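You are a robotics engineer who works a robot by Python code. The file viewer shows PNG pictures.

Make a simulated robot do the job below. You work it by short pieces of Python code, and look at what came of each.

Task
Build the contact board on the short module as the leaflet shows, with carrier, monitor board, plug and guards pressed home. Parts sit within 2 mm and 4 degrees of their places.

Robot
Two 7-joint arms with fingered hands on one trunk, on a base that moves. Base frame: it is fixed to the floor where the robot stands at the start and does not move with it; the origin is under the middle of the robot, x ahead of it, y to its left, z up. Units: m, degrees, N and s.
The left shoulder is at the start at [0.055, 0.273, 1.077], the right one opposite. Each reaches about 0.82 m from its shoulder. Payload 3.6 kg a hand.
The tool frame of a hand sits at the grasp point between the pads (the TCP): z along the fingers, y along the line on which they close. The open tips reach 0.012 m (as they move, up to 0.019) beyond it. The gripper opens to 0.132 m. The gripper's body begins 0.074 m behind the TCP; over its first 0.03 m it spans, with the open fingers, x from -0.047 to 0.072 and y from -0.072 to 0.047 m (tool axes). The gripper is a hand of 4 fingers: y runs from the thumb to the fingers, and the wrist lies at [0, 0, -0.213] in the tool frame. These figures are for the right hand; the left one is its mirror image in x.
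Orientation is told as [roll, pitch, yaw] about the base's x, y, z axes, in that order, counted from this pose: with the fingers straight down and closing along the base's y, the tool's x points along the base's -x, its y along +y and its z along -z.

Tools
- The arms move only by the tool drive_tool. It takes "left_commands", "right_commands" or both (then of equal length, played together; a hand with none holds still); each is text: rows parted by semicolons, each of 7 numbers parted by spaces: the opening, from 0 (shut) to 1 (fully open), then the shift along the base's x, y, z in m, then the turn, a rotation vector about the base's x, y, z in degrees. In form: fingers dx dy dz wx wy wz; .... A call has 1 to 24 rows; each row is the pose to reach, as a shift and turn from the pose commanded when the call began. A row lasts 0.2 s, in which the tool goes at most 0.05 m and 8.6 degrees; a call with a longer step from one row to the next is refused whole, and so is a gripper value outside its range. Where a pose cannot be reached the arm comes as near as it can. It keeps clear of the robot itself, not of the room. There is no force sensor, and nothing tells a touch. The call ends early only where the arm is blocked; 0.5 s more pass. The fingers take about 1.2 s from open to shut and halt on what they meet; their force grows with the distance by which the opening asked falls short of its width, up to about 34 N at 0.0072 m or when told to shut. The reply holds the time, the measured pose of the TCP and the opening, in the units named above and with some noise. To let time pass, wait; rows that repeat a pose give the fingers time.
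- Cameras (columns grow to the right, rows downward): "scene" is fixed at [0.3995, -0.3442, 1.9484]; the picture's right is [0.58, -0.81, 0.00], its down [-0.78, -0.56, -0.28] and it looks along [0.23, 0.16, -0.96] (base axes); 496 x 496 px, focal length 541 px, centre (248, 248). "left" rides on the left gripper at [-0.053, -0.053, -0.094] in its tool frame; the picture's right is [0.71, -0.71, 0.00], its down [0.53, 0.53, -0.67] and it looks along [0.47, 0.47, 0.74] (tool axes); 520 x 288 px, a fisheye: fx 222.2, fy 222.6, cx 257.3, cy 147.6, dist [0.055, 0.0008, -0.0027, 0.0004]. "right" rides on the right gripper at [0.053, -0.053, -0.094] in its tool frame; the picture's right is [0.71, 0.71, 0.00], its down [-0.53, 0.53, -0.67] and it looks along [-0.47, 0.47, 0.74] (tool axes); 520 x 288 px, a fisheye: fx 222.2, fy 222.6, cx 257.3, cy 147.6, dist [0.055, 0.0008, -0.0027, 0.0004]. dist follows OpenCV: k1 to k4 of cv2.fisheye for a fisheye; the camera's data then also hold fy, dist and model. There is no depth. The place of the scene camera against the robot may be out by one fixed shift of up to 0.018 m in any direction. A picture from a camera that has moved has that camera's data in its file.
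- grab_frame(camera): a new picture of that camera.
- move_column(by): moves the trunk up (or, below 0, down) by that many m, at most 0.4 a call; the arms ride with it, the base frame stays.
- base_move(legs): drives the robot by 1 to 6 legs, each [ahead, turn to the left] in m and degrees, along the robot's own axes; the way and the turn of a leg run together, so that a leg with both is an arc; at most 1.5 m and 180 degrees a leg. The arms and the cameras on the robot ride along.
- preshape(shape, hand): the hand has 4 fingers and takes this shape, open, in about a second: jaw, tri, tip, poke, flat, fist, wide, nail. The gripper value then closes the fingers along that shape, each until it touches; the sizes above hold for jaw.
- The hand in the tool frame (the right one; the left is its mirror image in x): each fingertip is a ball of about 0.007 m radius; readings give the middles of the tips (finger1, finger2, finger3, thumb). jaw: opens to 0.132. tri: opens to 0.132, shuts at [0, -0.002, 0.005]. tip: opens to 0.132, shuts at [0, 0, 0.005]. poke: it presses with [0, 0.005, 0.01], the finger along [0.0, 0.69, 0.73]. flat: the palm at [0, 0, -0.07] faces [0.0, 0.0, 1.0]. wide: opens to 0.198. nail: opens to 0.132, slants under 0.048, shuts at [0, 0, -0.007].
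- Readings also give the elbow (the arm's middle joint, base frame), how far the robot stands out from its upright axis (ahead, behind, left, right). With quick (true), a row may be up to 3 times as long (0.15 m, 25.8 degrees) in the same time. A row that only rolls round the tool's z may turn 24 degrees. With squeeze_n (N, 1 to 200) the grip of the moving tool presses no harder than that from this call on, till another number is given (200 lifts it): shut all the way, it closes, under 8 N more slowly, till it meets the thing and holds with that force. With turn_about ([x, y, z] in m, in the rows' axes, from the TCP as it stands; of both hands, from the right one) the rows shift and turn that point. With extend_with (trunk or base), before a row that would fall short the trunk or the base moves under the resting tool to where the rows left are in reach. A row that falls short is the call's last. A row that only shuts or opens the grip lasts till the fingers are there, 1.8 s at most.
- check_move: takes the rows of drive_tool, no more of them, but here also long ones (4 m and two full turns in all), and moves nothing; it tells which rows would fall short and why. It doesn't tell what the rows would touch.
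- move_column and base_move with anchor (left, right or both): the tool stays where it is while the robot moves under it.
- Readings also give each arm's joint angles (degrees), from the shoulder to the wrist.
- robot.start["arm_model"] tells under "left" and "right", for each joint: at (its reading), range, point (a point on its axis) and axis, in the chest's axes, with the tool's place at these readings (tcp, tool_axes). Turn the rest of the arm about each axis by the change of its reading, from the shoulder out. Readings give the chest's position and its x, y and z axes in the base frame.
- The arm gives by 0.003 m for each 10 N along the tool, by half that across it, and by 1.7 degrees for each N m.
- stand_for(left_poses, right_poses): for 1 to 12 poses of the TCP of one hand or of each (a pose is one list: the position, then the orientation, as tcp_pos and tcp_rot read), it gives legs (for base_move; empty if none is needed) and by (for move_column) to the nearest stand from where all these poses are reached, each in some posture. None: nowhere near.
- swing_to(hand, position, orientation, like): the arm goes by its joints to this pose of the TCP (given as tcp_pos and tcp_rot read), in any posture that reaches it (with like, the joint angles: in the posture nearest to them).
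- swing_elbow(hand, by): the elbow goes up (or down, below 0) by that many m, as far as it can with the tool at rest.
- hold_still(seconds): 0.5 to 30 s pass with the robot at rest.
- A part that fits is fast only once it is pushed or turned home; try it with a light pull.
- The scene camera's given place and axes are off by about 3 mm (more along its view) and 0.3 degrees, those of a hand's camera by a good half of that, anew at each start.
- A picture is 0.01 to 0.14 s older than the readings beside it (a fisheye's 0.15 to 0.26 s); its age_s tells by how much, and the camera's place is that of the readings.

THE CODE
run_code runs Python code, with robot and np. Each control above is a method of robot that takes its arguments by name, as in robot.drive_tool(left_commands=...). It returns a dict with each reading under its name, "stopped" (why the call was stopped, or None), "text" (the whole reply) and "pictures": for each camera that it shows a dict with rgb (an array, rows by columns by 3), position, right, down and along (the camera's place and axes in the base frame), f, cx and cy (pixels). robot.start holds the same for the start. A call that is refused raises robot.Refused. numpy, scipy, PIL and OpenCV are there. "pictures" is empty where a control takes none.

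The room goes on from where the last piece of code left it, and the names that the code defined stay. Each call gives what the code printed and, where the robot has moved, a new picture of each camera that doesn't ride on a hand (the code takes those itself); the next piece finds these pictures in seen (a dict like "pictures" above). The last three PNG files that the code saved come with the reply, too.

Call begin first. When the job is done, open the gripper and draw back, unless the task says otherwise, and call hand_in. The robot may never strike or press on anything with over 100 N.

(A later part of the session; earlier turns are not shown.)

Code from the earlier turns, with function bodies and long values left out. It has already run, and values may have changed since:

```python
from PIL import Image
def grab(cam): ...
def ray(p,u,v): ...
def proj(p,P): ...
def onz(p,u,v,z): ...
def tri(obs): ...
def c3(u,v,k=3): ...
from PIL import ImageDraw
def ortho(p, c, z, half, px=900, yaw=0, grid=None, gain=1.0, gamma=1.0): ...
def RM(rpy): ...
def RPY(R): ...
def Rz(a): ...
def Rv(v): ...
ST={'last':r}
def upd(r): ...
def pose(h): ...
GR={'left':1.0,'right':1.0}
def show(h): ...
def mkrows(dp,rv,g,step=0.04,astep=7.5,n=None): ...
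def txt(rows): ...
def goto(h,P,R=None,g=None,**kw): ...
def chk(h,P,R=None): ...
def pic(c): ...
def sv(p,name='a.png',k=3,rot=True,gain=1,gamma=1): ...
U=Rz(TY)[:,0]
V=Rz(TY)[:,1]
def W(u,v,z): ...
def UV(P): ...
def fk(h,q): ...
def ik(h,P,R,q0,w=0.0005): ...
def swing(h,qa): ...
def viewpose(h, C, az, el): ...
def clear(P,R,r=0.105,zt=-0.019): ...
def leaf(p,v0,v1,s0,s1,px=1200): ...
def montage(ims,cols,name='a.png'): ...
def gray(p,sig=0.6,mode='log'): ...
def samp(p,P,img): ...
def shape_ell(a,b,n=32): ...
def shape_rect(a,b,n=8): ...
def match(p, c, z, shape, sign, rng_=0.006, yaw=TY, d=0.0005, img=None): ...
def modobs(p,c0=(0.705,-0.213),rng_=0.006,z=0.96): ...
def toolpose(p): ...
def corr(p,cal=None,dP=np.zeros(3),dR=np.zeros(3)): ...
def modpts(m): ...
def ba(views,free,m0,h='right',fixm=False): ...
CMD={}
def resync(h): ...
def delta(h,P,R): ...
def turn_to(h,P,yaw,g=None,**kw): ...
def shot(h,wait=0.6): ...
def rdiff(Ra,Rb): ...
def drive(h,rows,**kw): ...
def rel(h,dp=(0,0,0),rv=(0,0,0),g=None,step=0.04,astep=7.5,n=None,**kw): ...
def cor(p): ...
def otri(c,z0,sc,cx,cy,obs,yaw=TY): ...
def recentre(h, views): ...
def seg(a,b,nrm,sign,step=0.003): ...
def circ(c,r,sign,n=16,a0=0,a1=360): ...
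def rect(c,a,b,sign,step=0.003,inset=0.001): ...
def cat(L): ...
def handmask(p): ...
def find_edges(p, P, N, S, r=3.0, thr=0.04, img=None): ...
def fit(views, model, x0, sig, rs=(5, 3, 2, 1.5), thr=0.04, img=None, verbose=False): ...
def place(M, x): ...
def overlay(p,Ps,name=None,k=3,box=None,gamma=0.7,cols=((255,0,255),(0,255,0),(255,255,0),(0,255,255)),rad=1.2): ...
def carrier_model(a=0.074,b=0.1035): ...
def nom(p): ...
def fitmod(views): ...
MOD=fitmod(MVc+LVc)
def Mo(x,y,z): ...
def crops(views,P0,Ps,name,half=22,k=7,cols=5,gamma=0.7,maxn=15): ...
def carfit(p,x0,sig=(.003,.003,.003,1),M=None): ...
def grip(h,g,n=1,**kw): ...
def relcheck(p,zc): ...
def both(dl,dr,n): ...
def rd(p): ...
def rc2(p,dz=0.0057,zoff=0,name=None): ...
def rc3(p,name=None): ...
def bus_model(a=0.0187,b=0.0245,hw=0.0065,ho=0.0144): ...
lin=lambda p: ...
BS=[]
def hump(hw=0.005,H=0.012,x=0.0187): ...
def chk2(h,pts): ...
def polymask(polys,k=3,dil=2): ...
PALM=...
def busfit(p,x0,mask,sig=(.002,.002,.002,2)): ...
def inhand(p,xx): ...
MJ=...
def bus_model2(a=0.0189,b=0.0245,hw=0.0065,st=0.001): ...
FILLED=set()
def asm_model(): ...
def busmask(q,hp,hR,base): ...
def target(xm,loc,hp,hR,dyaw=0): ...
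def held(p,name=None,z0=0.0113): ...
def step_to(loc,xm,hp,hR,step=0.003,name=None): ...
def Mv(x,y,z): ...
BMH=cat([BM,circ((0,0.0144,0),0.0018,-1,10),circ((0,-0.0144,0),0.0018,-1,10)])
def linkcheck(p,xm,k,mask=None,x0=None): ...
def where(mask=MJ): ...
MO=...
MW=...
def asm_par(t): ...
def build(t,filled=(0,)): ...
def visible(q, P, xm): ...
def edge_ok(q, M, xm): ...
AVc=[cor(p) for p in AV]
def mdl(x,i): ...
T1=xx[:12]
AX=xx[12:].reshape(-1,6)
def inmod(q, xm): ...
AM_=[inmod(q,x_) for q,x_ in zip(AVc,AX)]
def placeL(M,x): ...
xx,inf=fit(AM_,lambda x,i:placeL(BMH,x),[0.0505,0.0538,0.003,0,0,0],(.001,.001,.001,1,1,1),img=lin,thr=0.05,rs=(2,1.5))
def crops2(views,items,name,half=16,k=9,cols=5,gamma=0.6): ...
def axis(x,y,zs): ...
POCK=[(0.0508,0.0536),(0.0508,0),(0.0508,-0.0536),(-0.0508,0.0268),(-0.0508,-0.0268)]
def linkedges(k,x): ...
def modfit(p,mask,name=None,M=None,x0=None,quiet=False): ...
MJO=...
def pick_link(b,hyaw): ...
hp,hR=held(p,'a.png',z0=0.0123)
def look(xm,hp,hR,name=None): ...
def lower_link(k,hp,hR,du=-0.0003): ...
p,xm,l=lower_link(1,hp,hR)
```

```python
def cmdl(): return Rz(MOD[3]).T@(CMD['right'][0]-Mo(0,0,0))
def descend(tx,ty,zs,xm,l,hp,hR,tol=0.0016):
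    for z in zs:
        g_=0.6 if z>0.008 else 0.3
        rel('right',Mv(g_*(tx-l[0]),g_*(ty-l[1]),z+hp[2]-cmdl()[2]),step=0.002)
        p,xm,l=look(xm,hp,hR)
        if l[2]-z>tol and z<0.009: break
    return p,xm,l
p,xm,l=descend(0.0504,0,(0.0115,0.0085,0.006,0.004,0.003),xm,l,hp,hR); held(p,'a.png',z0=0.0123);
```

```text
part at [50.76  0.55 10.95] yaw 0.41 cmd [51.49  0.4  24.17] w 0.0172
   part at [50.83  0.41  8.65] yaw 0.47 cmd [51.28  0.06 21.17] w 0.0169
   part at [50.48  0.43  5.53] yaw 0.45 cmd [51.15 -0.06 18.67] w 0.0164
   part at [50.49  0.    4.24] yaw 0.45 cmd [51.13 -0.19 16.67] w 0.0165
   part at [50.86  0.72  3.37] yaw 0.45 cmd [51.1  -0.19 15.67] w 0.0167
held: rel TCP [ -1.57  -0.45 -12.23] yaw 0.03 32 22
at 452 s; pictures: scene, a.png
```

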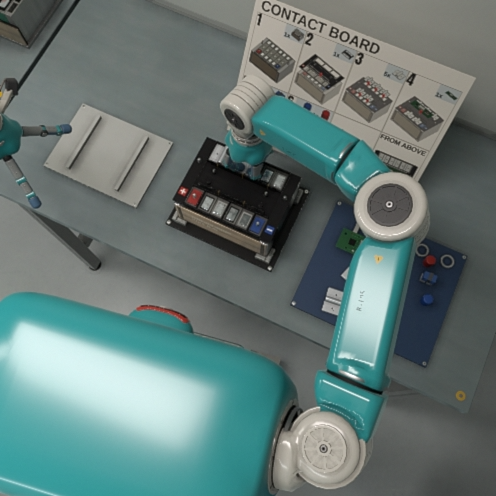

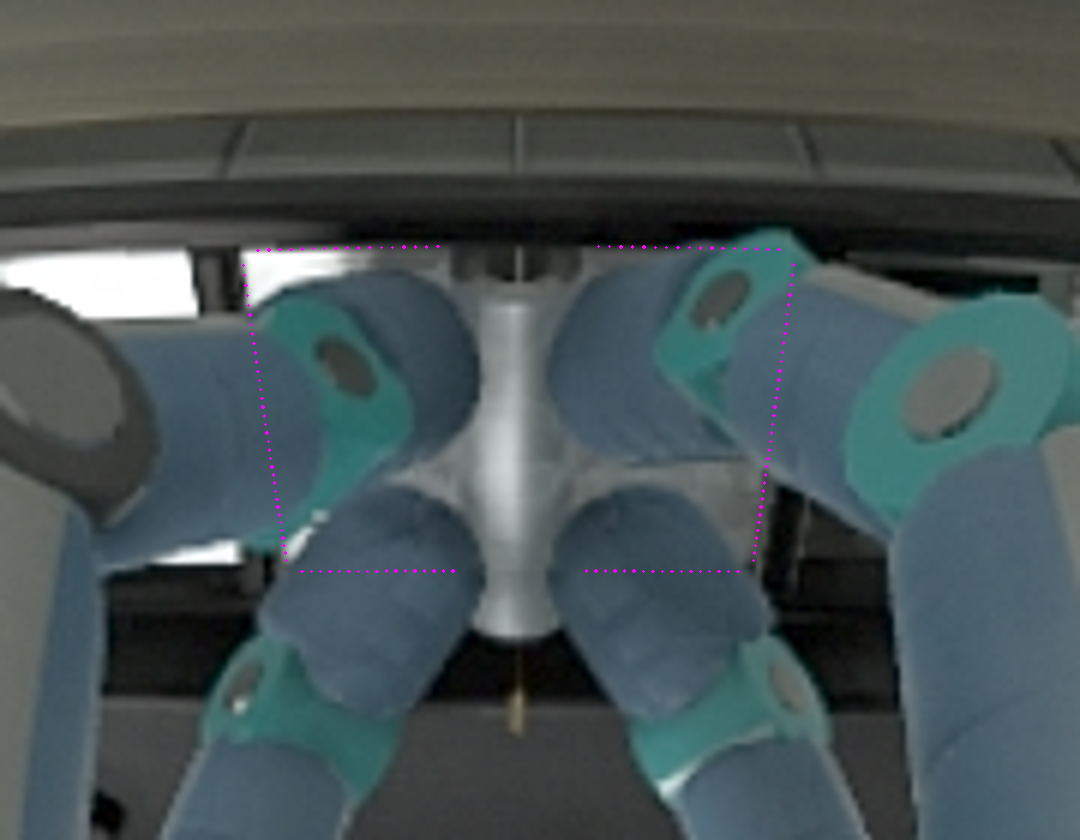

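```python
def release_link(k):
    rel('right',(0,0,0.0006))
    grip('right',0.20,3,squeeze_n=10); upd(robot.hold_still(seconds=0.8)); print(ST['last']['right_grip_width'],np.round(np.abs(np.array(ST['last']['right_fingertips'])).max(1)*1000,1))
    rel('right',(0,0,0.002),g=0.25,n=2); upd(robot.hold_still(seconds=0.6)); print(ST['last']['right_grip_width'],np.round(np.abs(np.array(ST['last']['right_fingertips'])).max(1)*1000,1))
    rel('right',(0,0,0.012),step=0.003)
    rel('right',(0,0,0.016),step=0.008); grip('right',1.0,2); FILLED.add(k)
    p=shot('right'); xm=modfit(p,MO); q,xx=linkcheck(p,xm,k); overlay(q,[place(BMH,xx)[0]],'a.png',k=4,box=(80,0,440,200))
release_link(1)
```

```text
0.0248 [18.2 19.2 19.4 17.3]
0.0338 [23.4 23.4 23.7 22.3]
module off [ 1.11 -0.41  0.87 -0.05] 80 79 [0.12 0.06 0.23 0.07]
link 1 [50.12 -0.18  3.12] yaw -0.34 tilt [ 1.  -3.1] 86 75
at 461 s; pictures: scene, a.png
```

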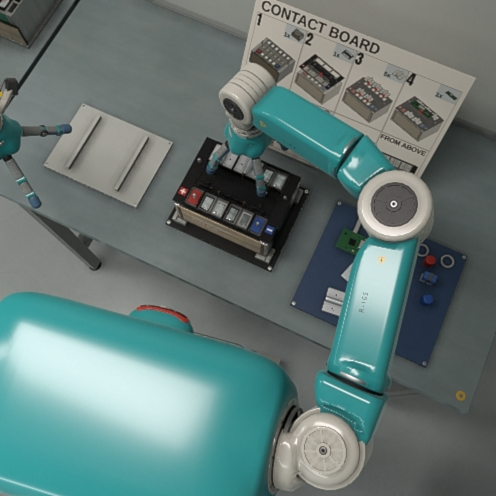

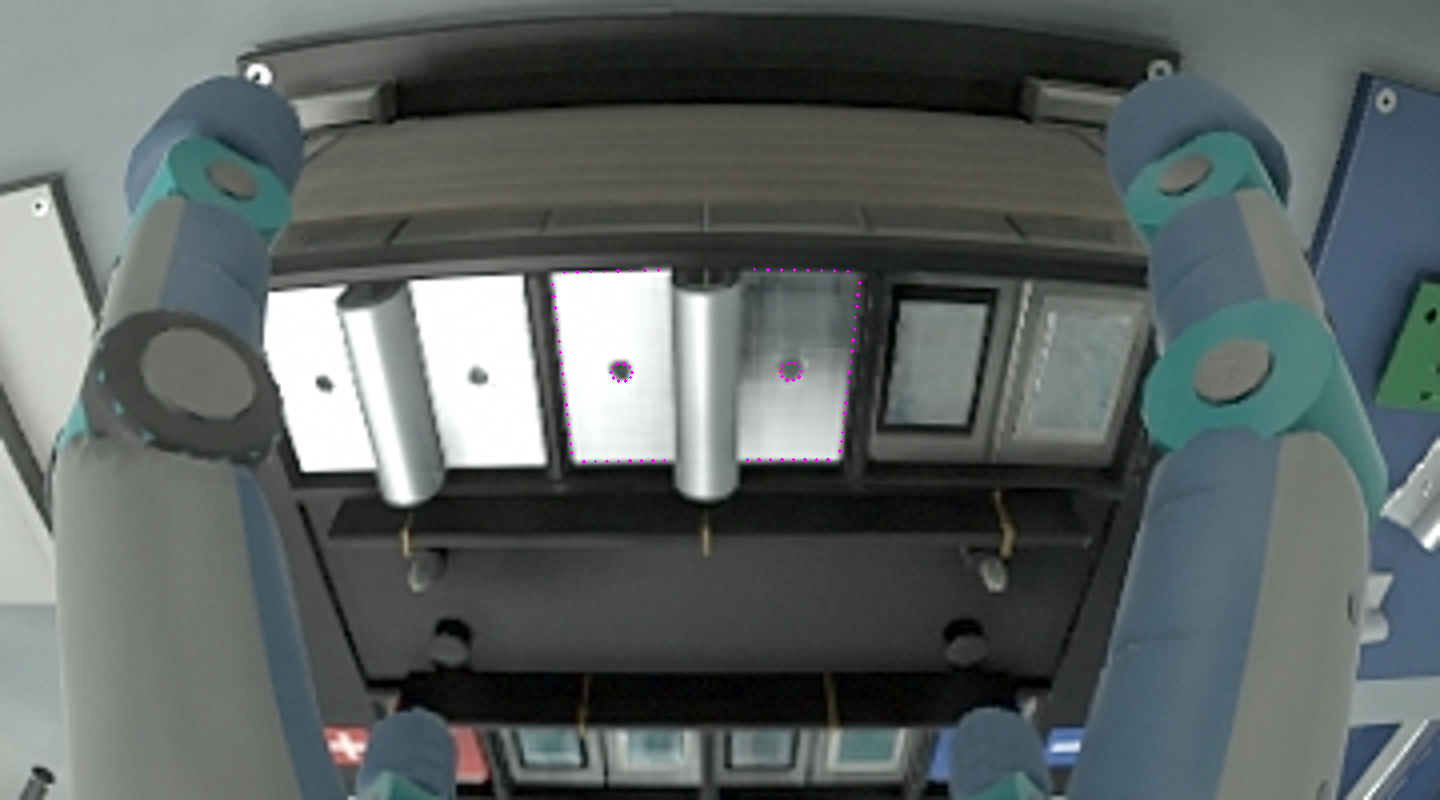

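```python
def lower_link(k,hp,hR,du=-0.0004):
    tx,ty=POCK[k][0]+du,POCK[k][1]
    goto('right',[*CMD['right'][0][:2],1.02],step=0.025)
    P,R=target(MOD[:4],(tx,ty,0.045),hp,hR); goto('right',P,R,step=0.03)
    P,R=target(MOD[:4],(tx,ty,0.020),hp,hR); goto('right',P,R,step=0.008)
    p,xm,l=look(MOD[:4],hp,hR,'b.png')
    return descend(tx,ty,(0.014,0.0115,0.0085,0.006,0.004,0.003),xm,l,hp,hR)
rel('right',(0,0,0.02),g=0.22)
p=pick_link(BS[2],BS[2][3]-45)
hp,hR=held(p,'c.png',z0=0.0124)
assert abs(hp[2]-0.0124)<0.001 and np.abs(hp[:2]).max()<0.002
p,xm,l=lower_link(2,hp,hR); held(p,'a.png',z0=0.0123);
```

```text
link [  0.6024  -0.474    0.8723 105.863 ] 37 37
width 0.017 [0.0048 0.0043 0.0044 0.0041]
held: rel TCP [ -0.48  -0.15 -11.63] yaw 0.03 29 24
   part at [ 50.61 -53.5   19.66] yaw 0.05 cmd [ 50.25 -53.07  31.62] w 0.0165
   part at [ 51.85 -52.66  14.35] yaw 0.24 cmd [ 50.13 -53.13  25.62] w 0.0165
   part at [ 49.9  -53.76  11.82] yaw 0.14 cmd [ 49.26 -53.7   23.12] w 0.017
   part at [ 50.76 -53.79   8.44] yaw 0.14 cmd [ 49.56 -53.6   20.12] w 0.0167
module off [-0.59 -0.85 -0.09 -0.1 ] 50 49 [0.4  0.1  0.1  0.11]
   part at [ 50.28 -53.11   6.09] yaw 0.08 cmd [ 49.45 -53.54  17.62] w 0.016
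module off [-0.96 -0.66 -0.78 -0.14] 50 48 [0.41 0.1  0.11 0.11]
   part at [ 50.69 -53.4    4.78] yaw 0.15 cmd [ 49.48 -53.69  15.62] w 0.0163
module off [-0.84 -0.61 -1.47 -0.12] 50 48 [0.49 0.1  0.1  0.12]
   part at [ 50.46 -53.54   4.47] yaw 0.14 cmd [ 49.4  -53.75  14.62] w 0.016
held: rel TCP [  0.87  -0.88 -10.14] yaw 0.03 33 32
at 487 s; pictures: scene, c.png, b.png, a.png
```

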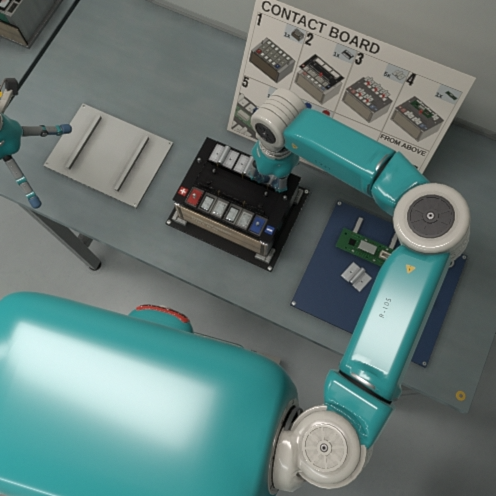

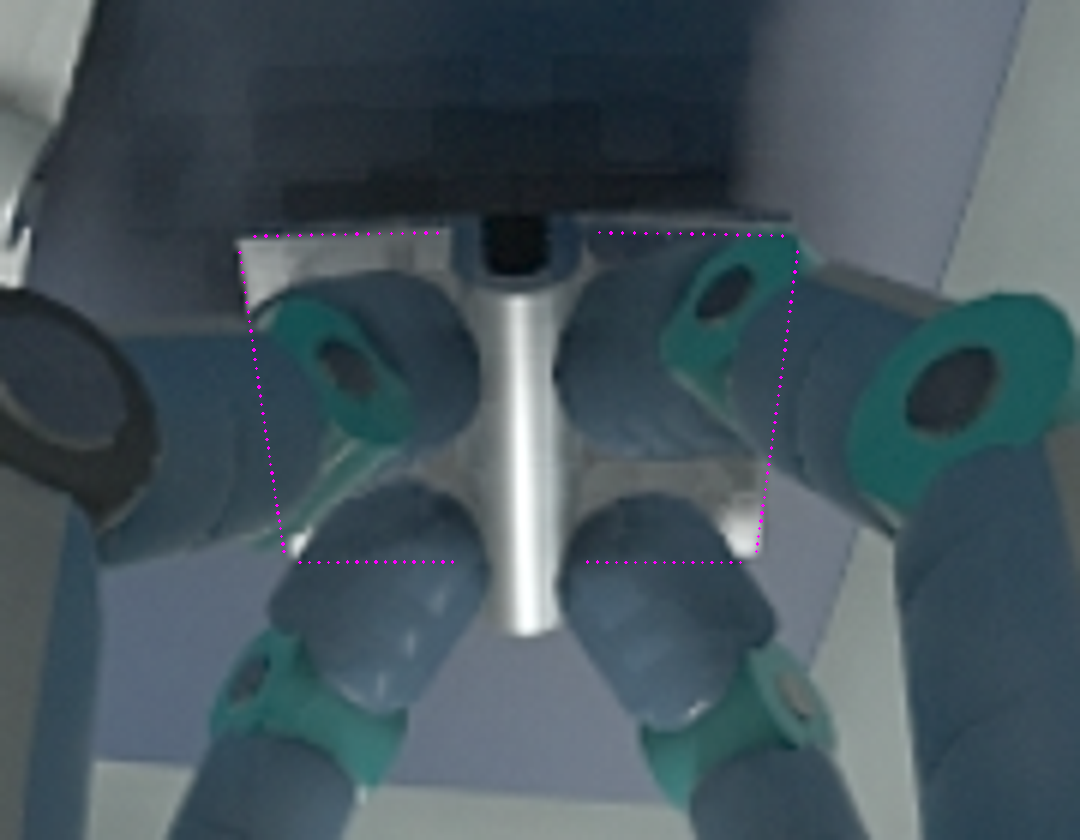

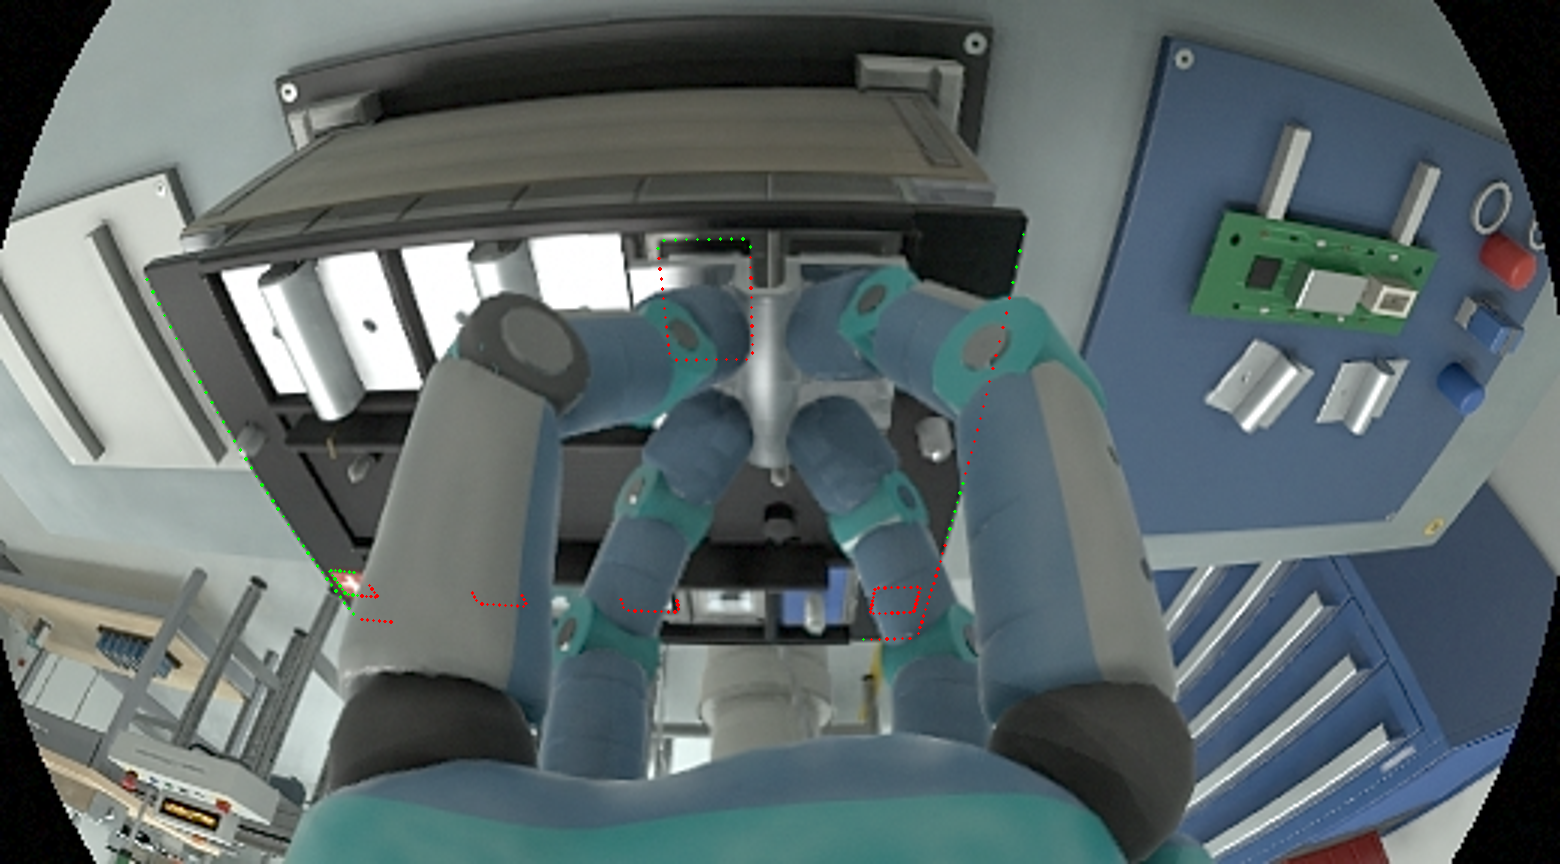

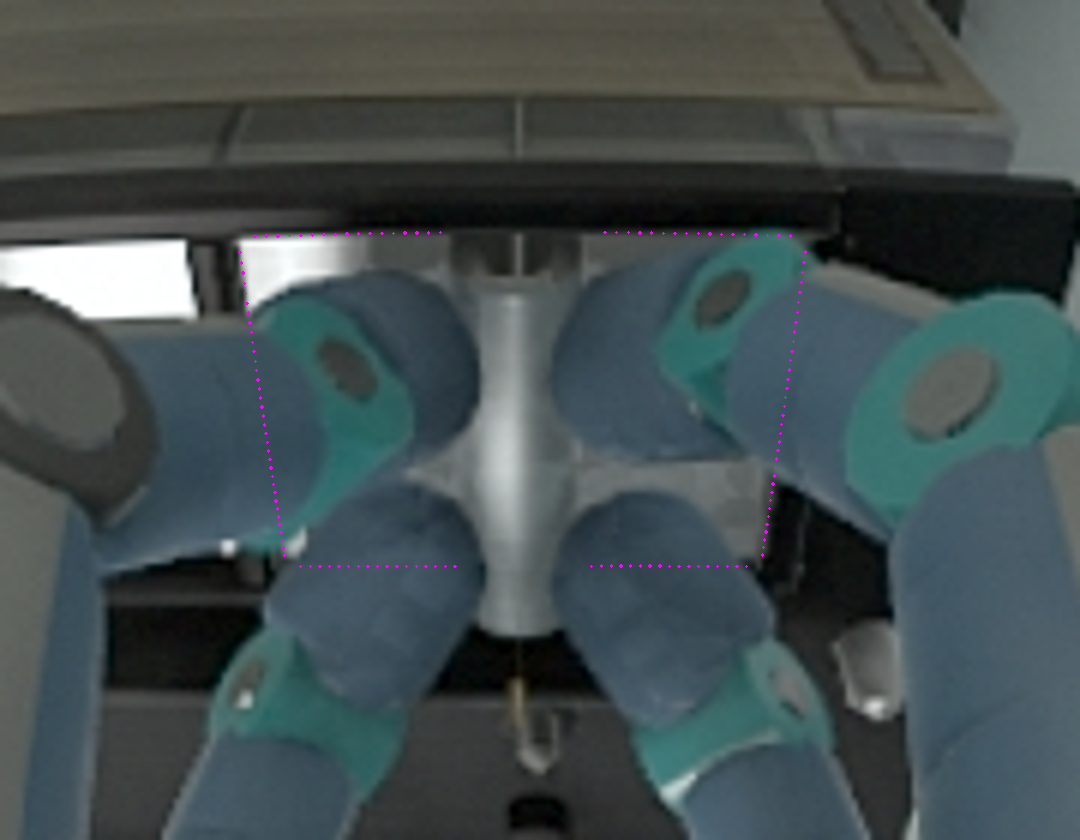

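```python
rel('right',(0,0,0.0008)); release_link(2)
```

```text
0.0258 [18.8 19.  18.6 18.4]
0.0352 [22.9 31.3 22.1 22.4]
module off [ 0.07 -0.54  0.72 -0.06] 111 104 [0.23 0.04 0.07 0.05]
link 2 [ 50.43 -53.59   3.7 ] yaw -0.01 tilt [ 0.3 -0.2] 86 83
at 496 s; pictures: scene, a.png
```

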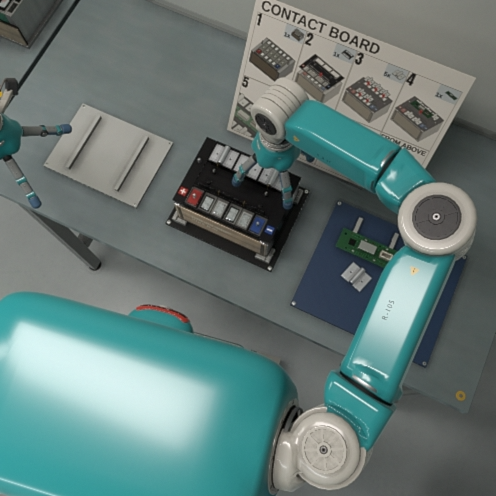

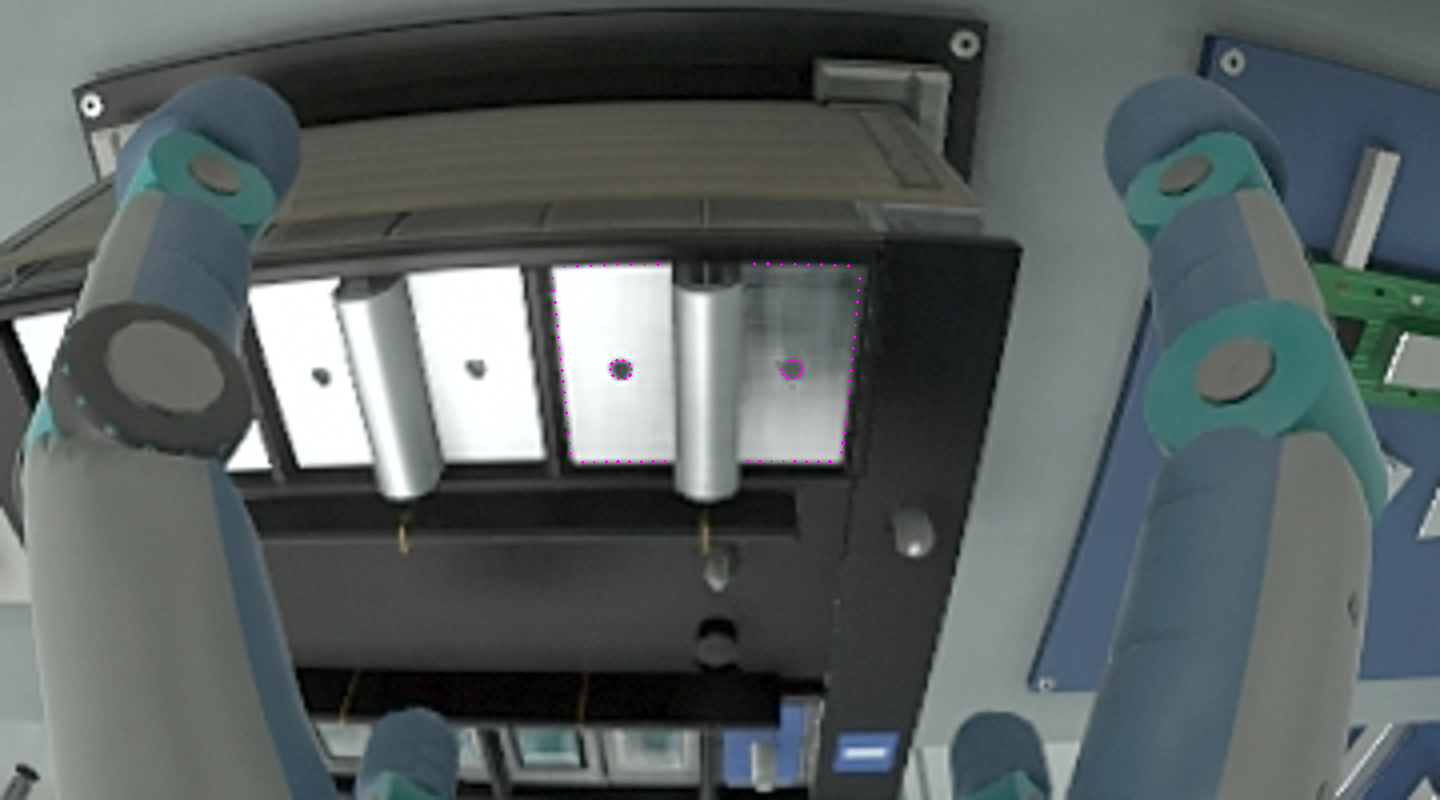

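```python
rel('right',(0,0,0.02),g=0.22)
p=pick_link(BS[0],BS[0][3]+135)
hp,hR=held(p,'c.png',z0=0.0125)
assert abs(hp[2]-0.0124)<0.0012 and np.abs(hp[:2]).max()<0.002
k=3; tx,ty=POCK[k][0]-0.0002,POCK[k][1]
goto('right',[*CMD['right'][0][:2],1.02],step=0.025)
P,R=target(MOD[:4],(tx,ty,0.045),hp,hR); goto('right',P,R,step=0.03)
P,R=target(MOD[:4],(tx,ty,0.024),hp,hR); goto('right',P,R,step=0.008)
p,xm,l=look(MOD[:4],hp,hR,'b.png'); held(p,'a.png',z0=0.0125);
```

```text
link [ 0.668  -0.4953  0.8724 -8.4508] 38 38
width 0.0172 [0.005  0.0048 0.0053 0.0053]
held: rel TCP [  0.99  -0.13 -12.39] yaw 0.02 25 25
   part at [-50.45  26.86  24.03] yaw 0.23 cmd [-52.01  26.7   36.38] w 0.0179
held: rel TCP [  1.18   0.23 -11.81] yaw 0.01 19 19
at 511 s; pictures: scene, c.png, b.png, a.png
```

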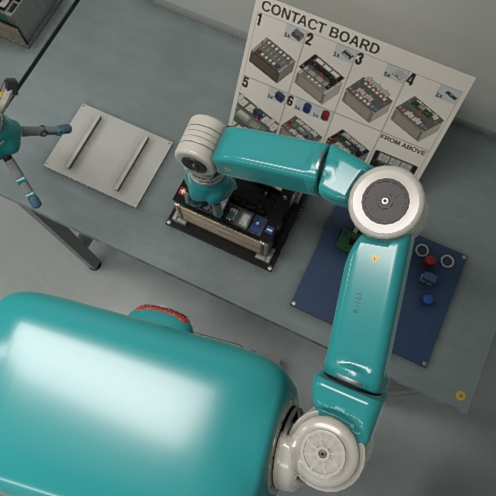

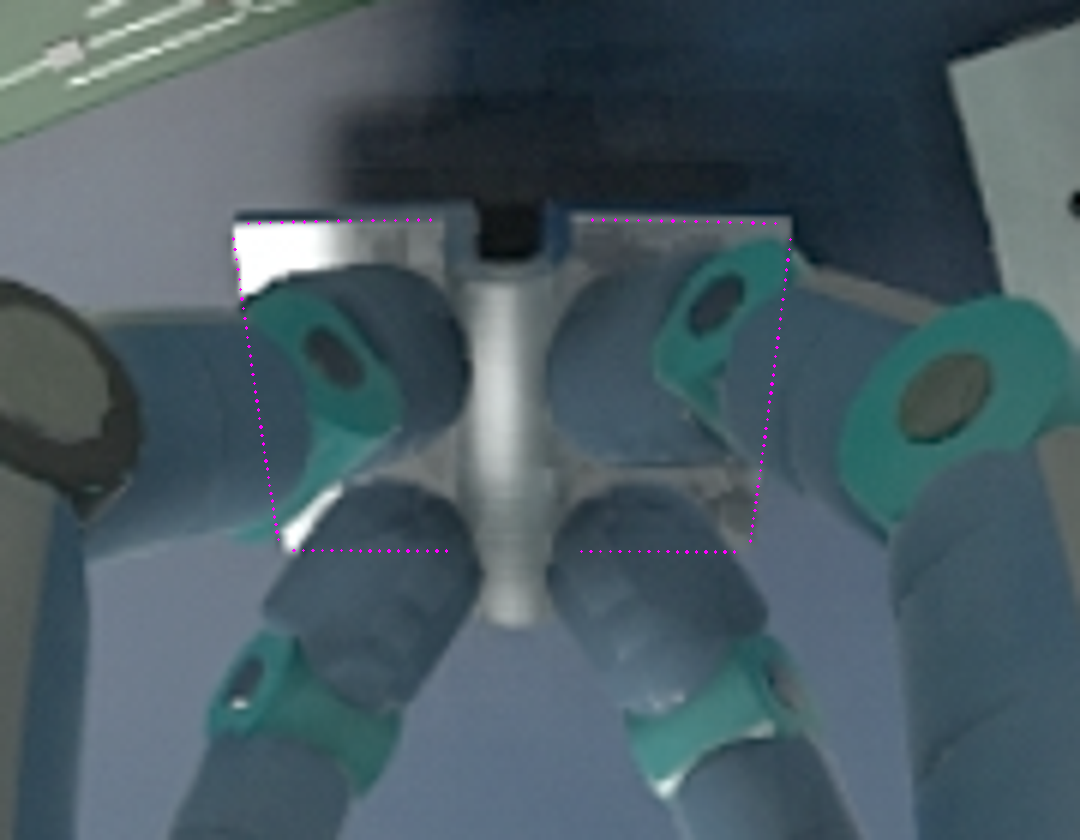

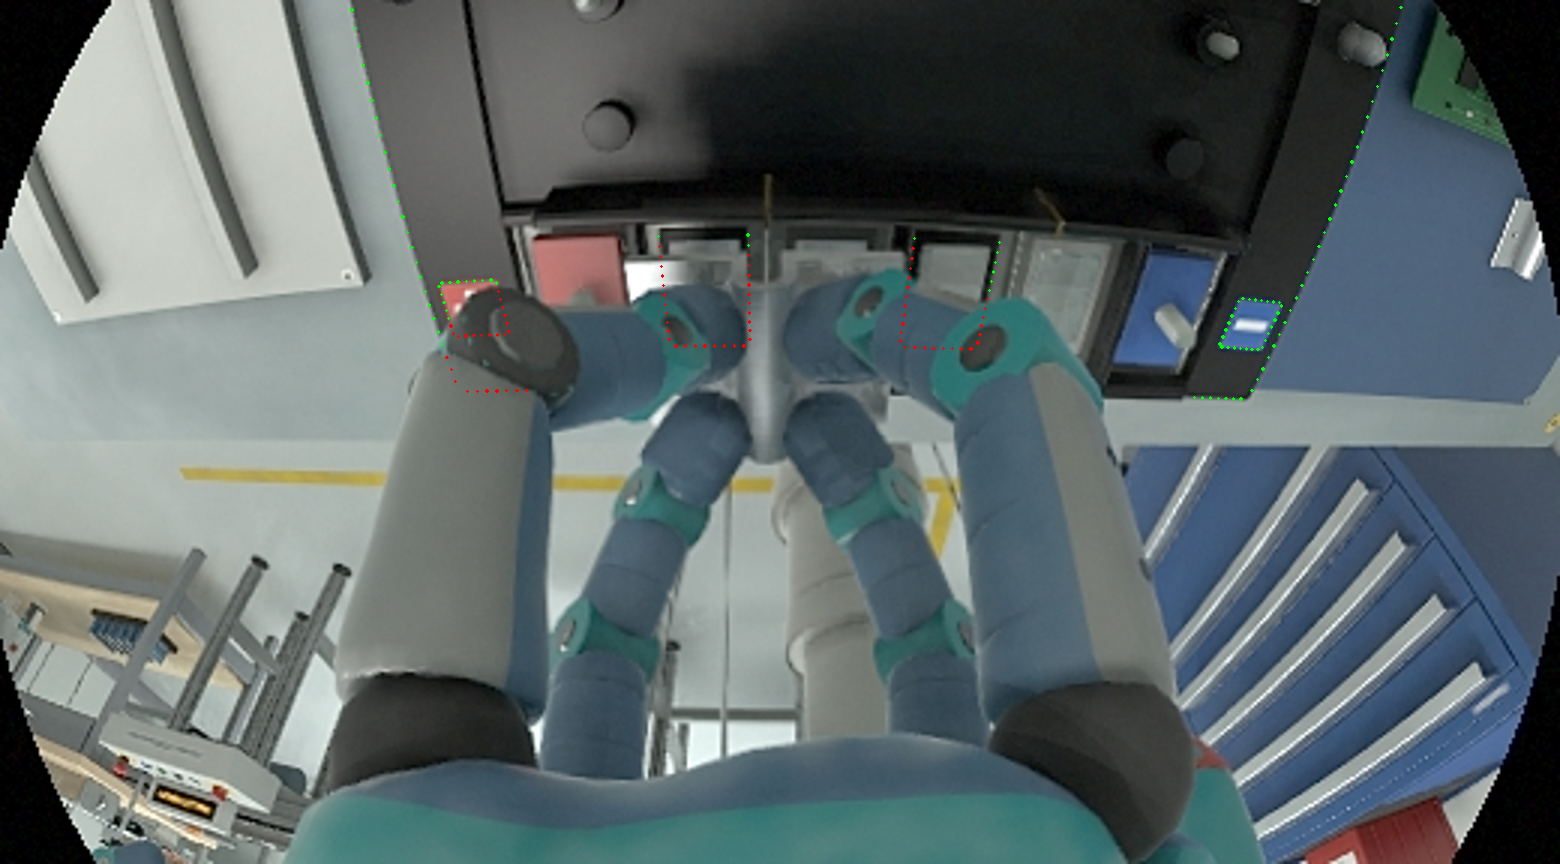

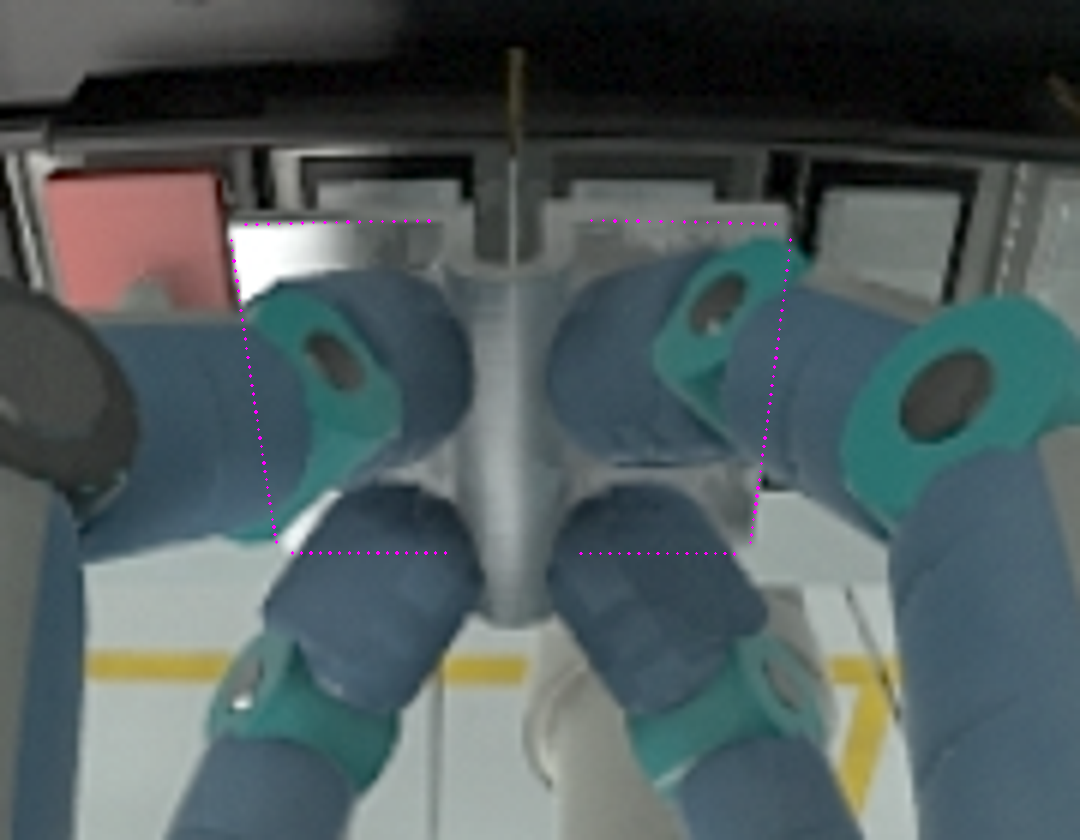

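```python
rel('right',rv=(0,0,-0.7))
p,xm,l=descend(-0.0511,ty,(0.017,0.0135,0.0115,0.0085,0.006,0.004,0.003),xm,l,hp,hR); overlay(p,[],'a.png',k=6,box=(170,50,350,190));
```

```text
part at [-50.51  27.    16.63] yaw -0.58 cmd [-52.4   26.66  29.38] w 0.0178
   part at [-50.97  26.84  13.4 ] yaw -0.63 cmd [-52.76  26.55  25.88] w 0.0181
   part at [-51.04  26.69  11.15] yaw -0.56 cmd [-52.83  26.52  23.88] w 0.0183
   part at [-51.58  26.9    8.87] yaw -0.55 cmd [-52.87  26.59  20.88] w 0.0182
   part at [-51.5   27.37   5.58] yaw -0.63 cmd [-52.72  26.56  18.38] w 0.0178
   part at [-51.24  27.12   3.76] yaw -0.60 cmd [-52.6   26.39  16.38] w 0.018
   part at [-51.37  26.97   2.92] yaw -0.52 cmd [-52.56  26.29  15.38] w 0.0181
at 522 s; pictures: scene, a.png
```

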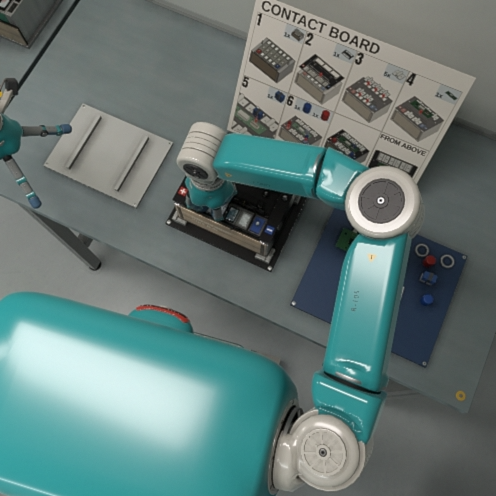

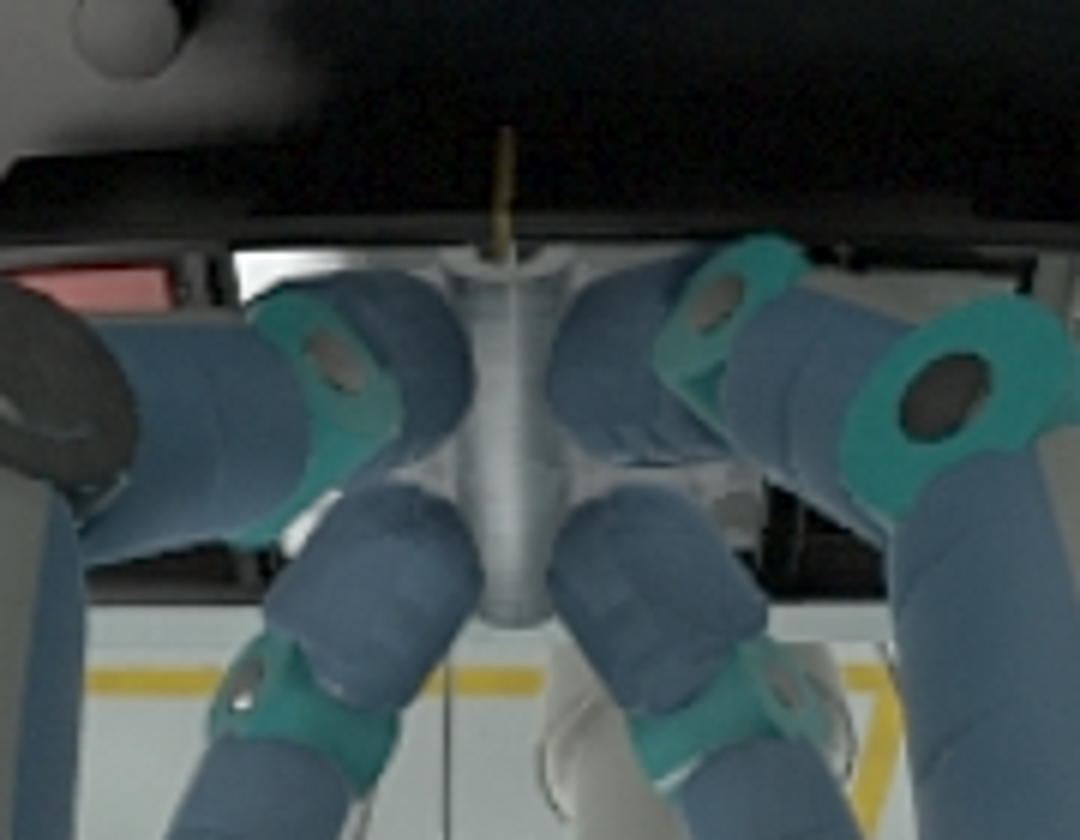

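```python
release_link(3); Image.open('a.png').save('d.png')
rel('right',(0,0,0.02),g=0.22)
p=pick_link(BS[1],BS[1][3]+135)
hp,hR=held(p,'c.png',z0=0.0125)
assert abs(hp[2]-0.0124)<0.0012 and np.abs(hp[:2]).max()<0.002
k=4; tx,ty=-0.051,POCK[k][1]
goto('right',[*CMD['right'][0][:2],1.02],step=0.025)
P,R=target(MOD[:4],(tx,ty,0.045),hp,hR); goto('right',P,R,step=0.03)
P,R=target(MOD[:4],(tx,ty,0.024),hp,hR); goto('right',P,R,step=0.008)
p,xm,l=look(MOD[:4],hp,hR); held(p,'a.png',z0=0.0125);
```

```text
0.0263 [19.1 17.9 17.9 18. ]
0.0344 [23.3 22.8 23.5 23.5]
module off [-0.16 -0.34  0.25  0.09] 103 103 [0.08 0.06 0.08 0.05]
link 3 [-51.45  26.68   3.92] yaw -0.58 tilt [ 0.1 -2.6] 83 75
link [ 0.6677 -0.5686  0.8729 15.2446] 38 38
width 0.0172 [0.0045 0.005  0.0051 0.0051]
held: rel TCP [ -0.15  -0.26 -12.74] yaw 0.00 30 26
   part at [-50.53 -25.45  23.85] yaw 0.32 cmd [-50.83 -26.54  36.74] w 0.0169
held: rel TCP [ -0.75  -0.39 -13.87] yaw -0.00 16 16
at 547 s; pictures: scene, d.png, c.png, a.png
```

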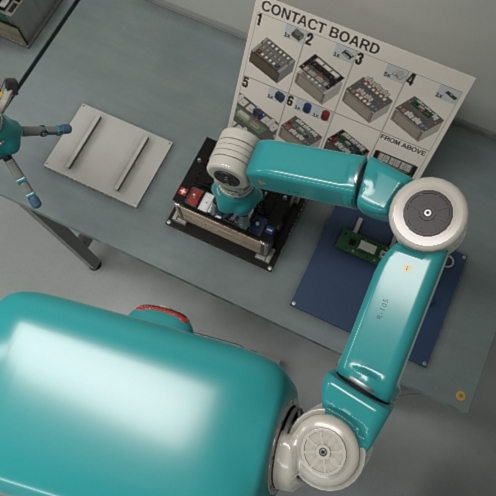

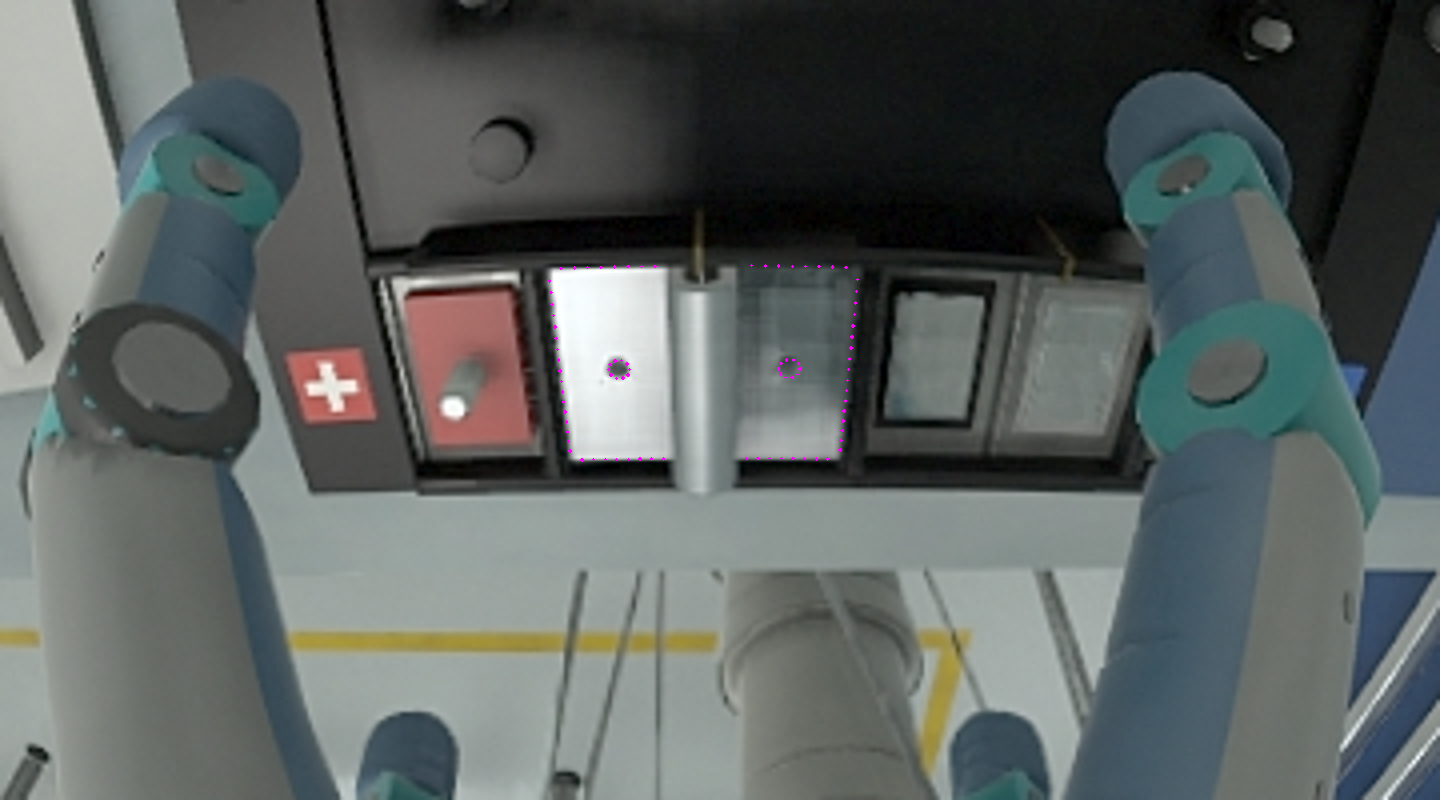

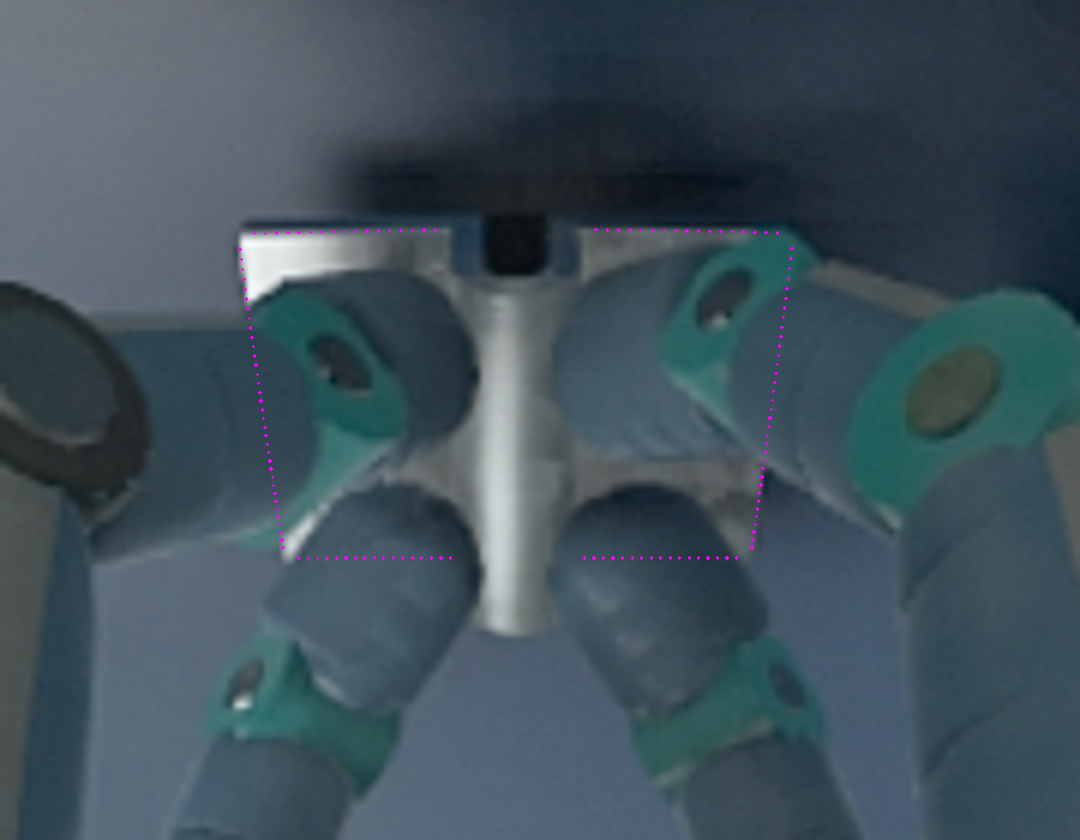

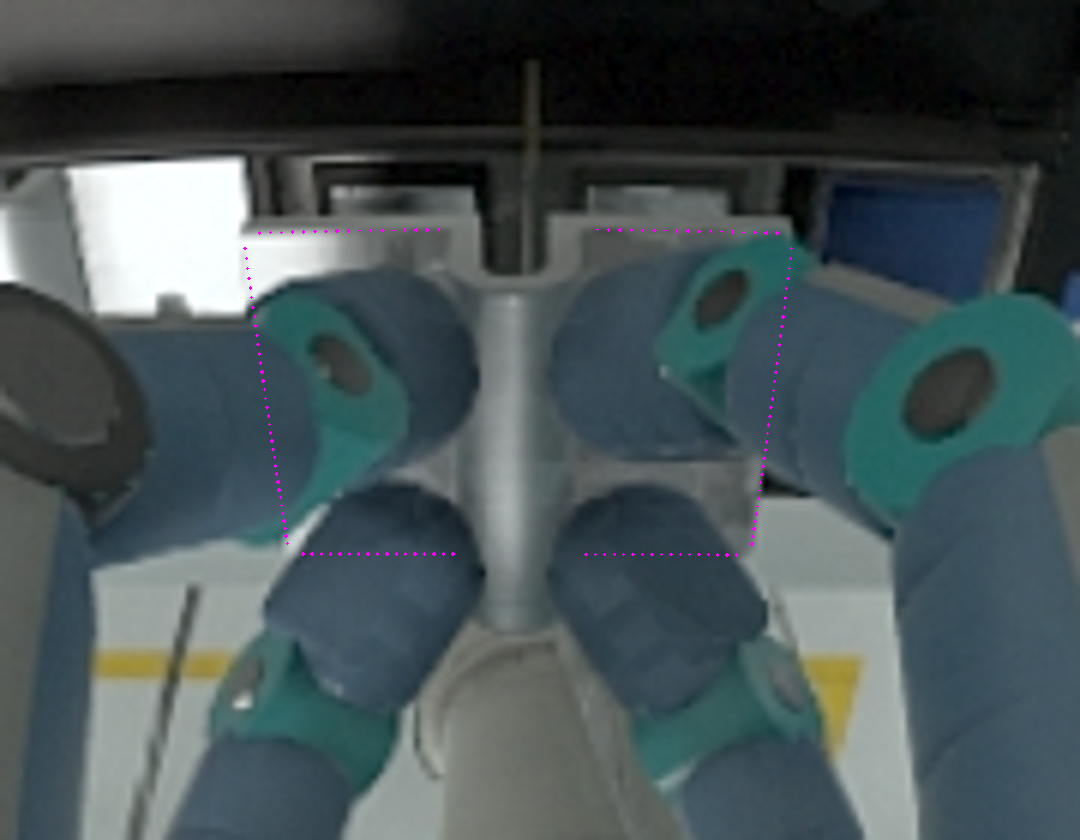

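```python
p,xm,l=descend(-0.051,ty,(0.019,0.016,0.0135,0.0115,0.0085,0.006,0.004,0.003),xm,l,hp,hR); overlay(p,[],'b.png',k=6,box=(170,50,350,190))
if l[2]<0.0048: release_link(4)
```

```text
part at [-50.69 -26.42  19.16] yaw 0.31 cmd [-51.11 -27.35  31.74] w 0.0172
   part at [-50.83 -27.09  15.84] yaw 0.33 cmd [-51.29 -27.58  28.74] w 0.0169
   part at [-50.85 -27.21  14.08] yaw 0.34 cmd [-51.4  -27.41  26.24] w 0.0171
   part at [-50.85 -26.65  11.3 ] yaw 0.30 cmd [-51.49 -27.16  24.24] w 0.0169
   part at [-50.81 -26.95   8.83] yaw 0.33 cmd [-51.58 -27.25  21.24] w 0.0168
   part at [-51.17 -26.58   6.45] yaw 0.39 cmd [-51.64 -27.21  18.74] w 0.017
   part at [-51.33 -26.94   4.18] yaw 0.31 cmd [-51.58 -27.27  16.74] w 0.017
   part at [-50.73 -26.82   3.29] yaw 0.36 cmd [-51.49 -27.23  15.74] w 0.0171
0.0244 [17.9 19.1 18.3 18.2]
0.0334 [24.5 23.3 22.8 22.8]
module off [-0.26 -0.66  0.19 -0.2 ] 59 59 [0.22 0.08 0.08 0.12]
link 4 [-50.69 -27.27   4.82] yaw -0.16 tilt [ 1.5 -4. ] 86 71
at 567 s; pictures: scene, b.png, a.png
```

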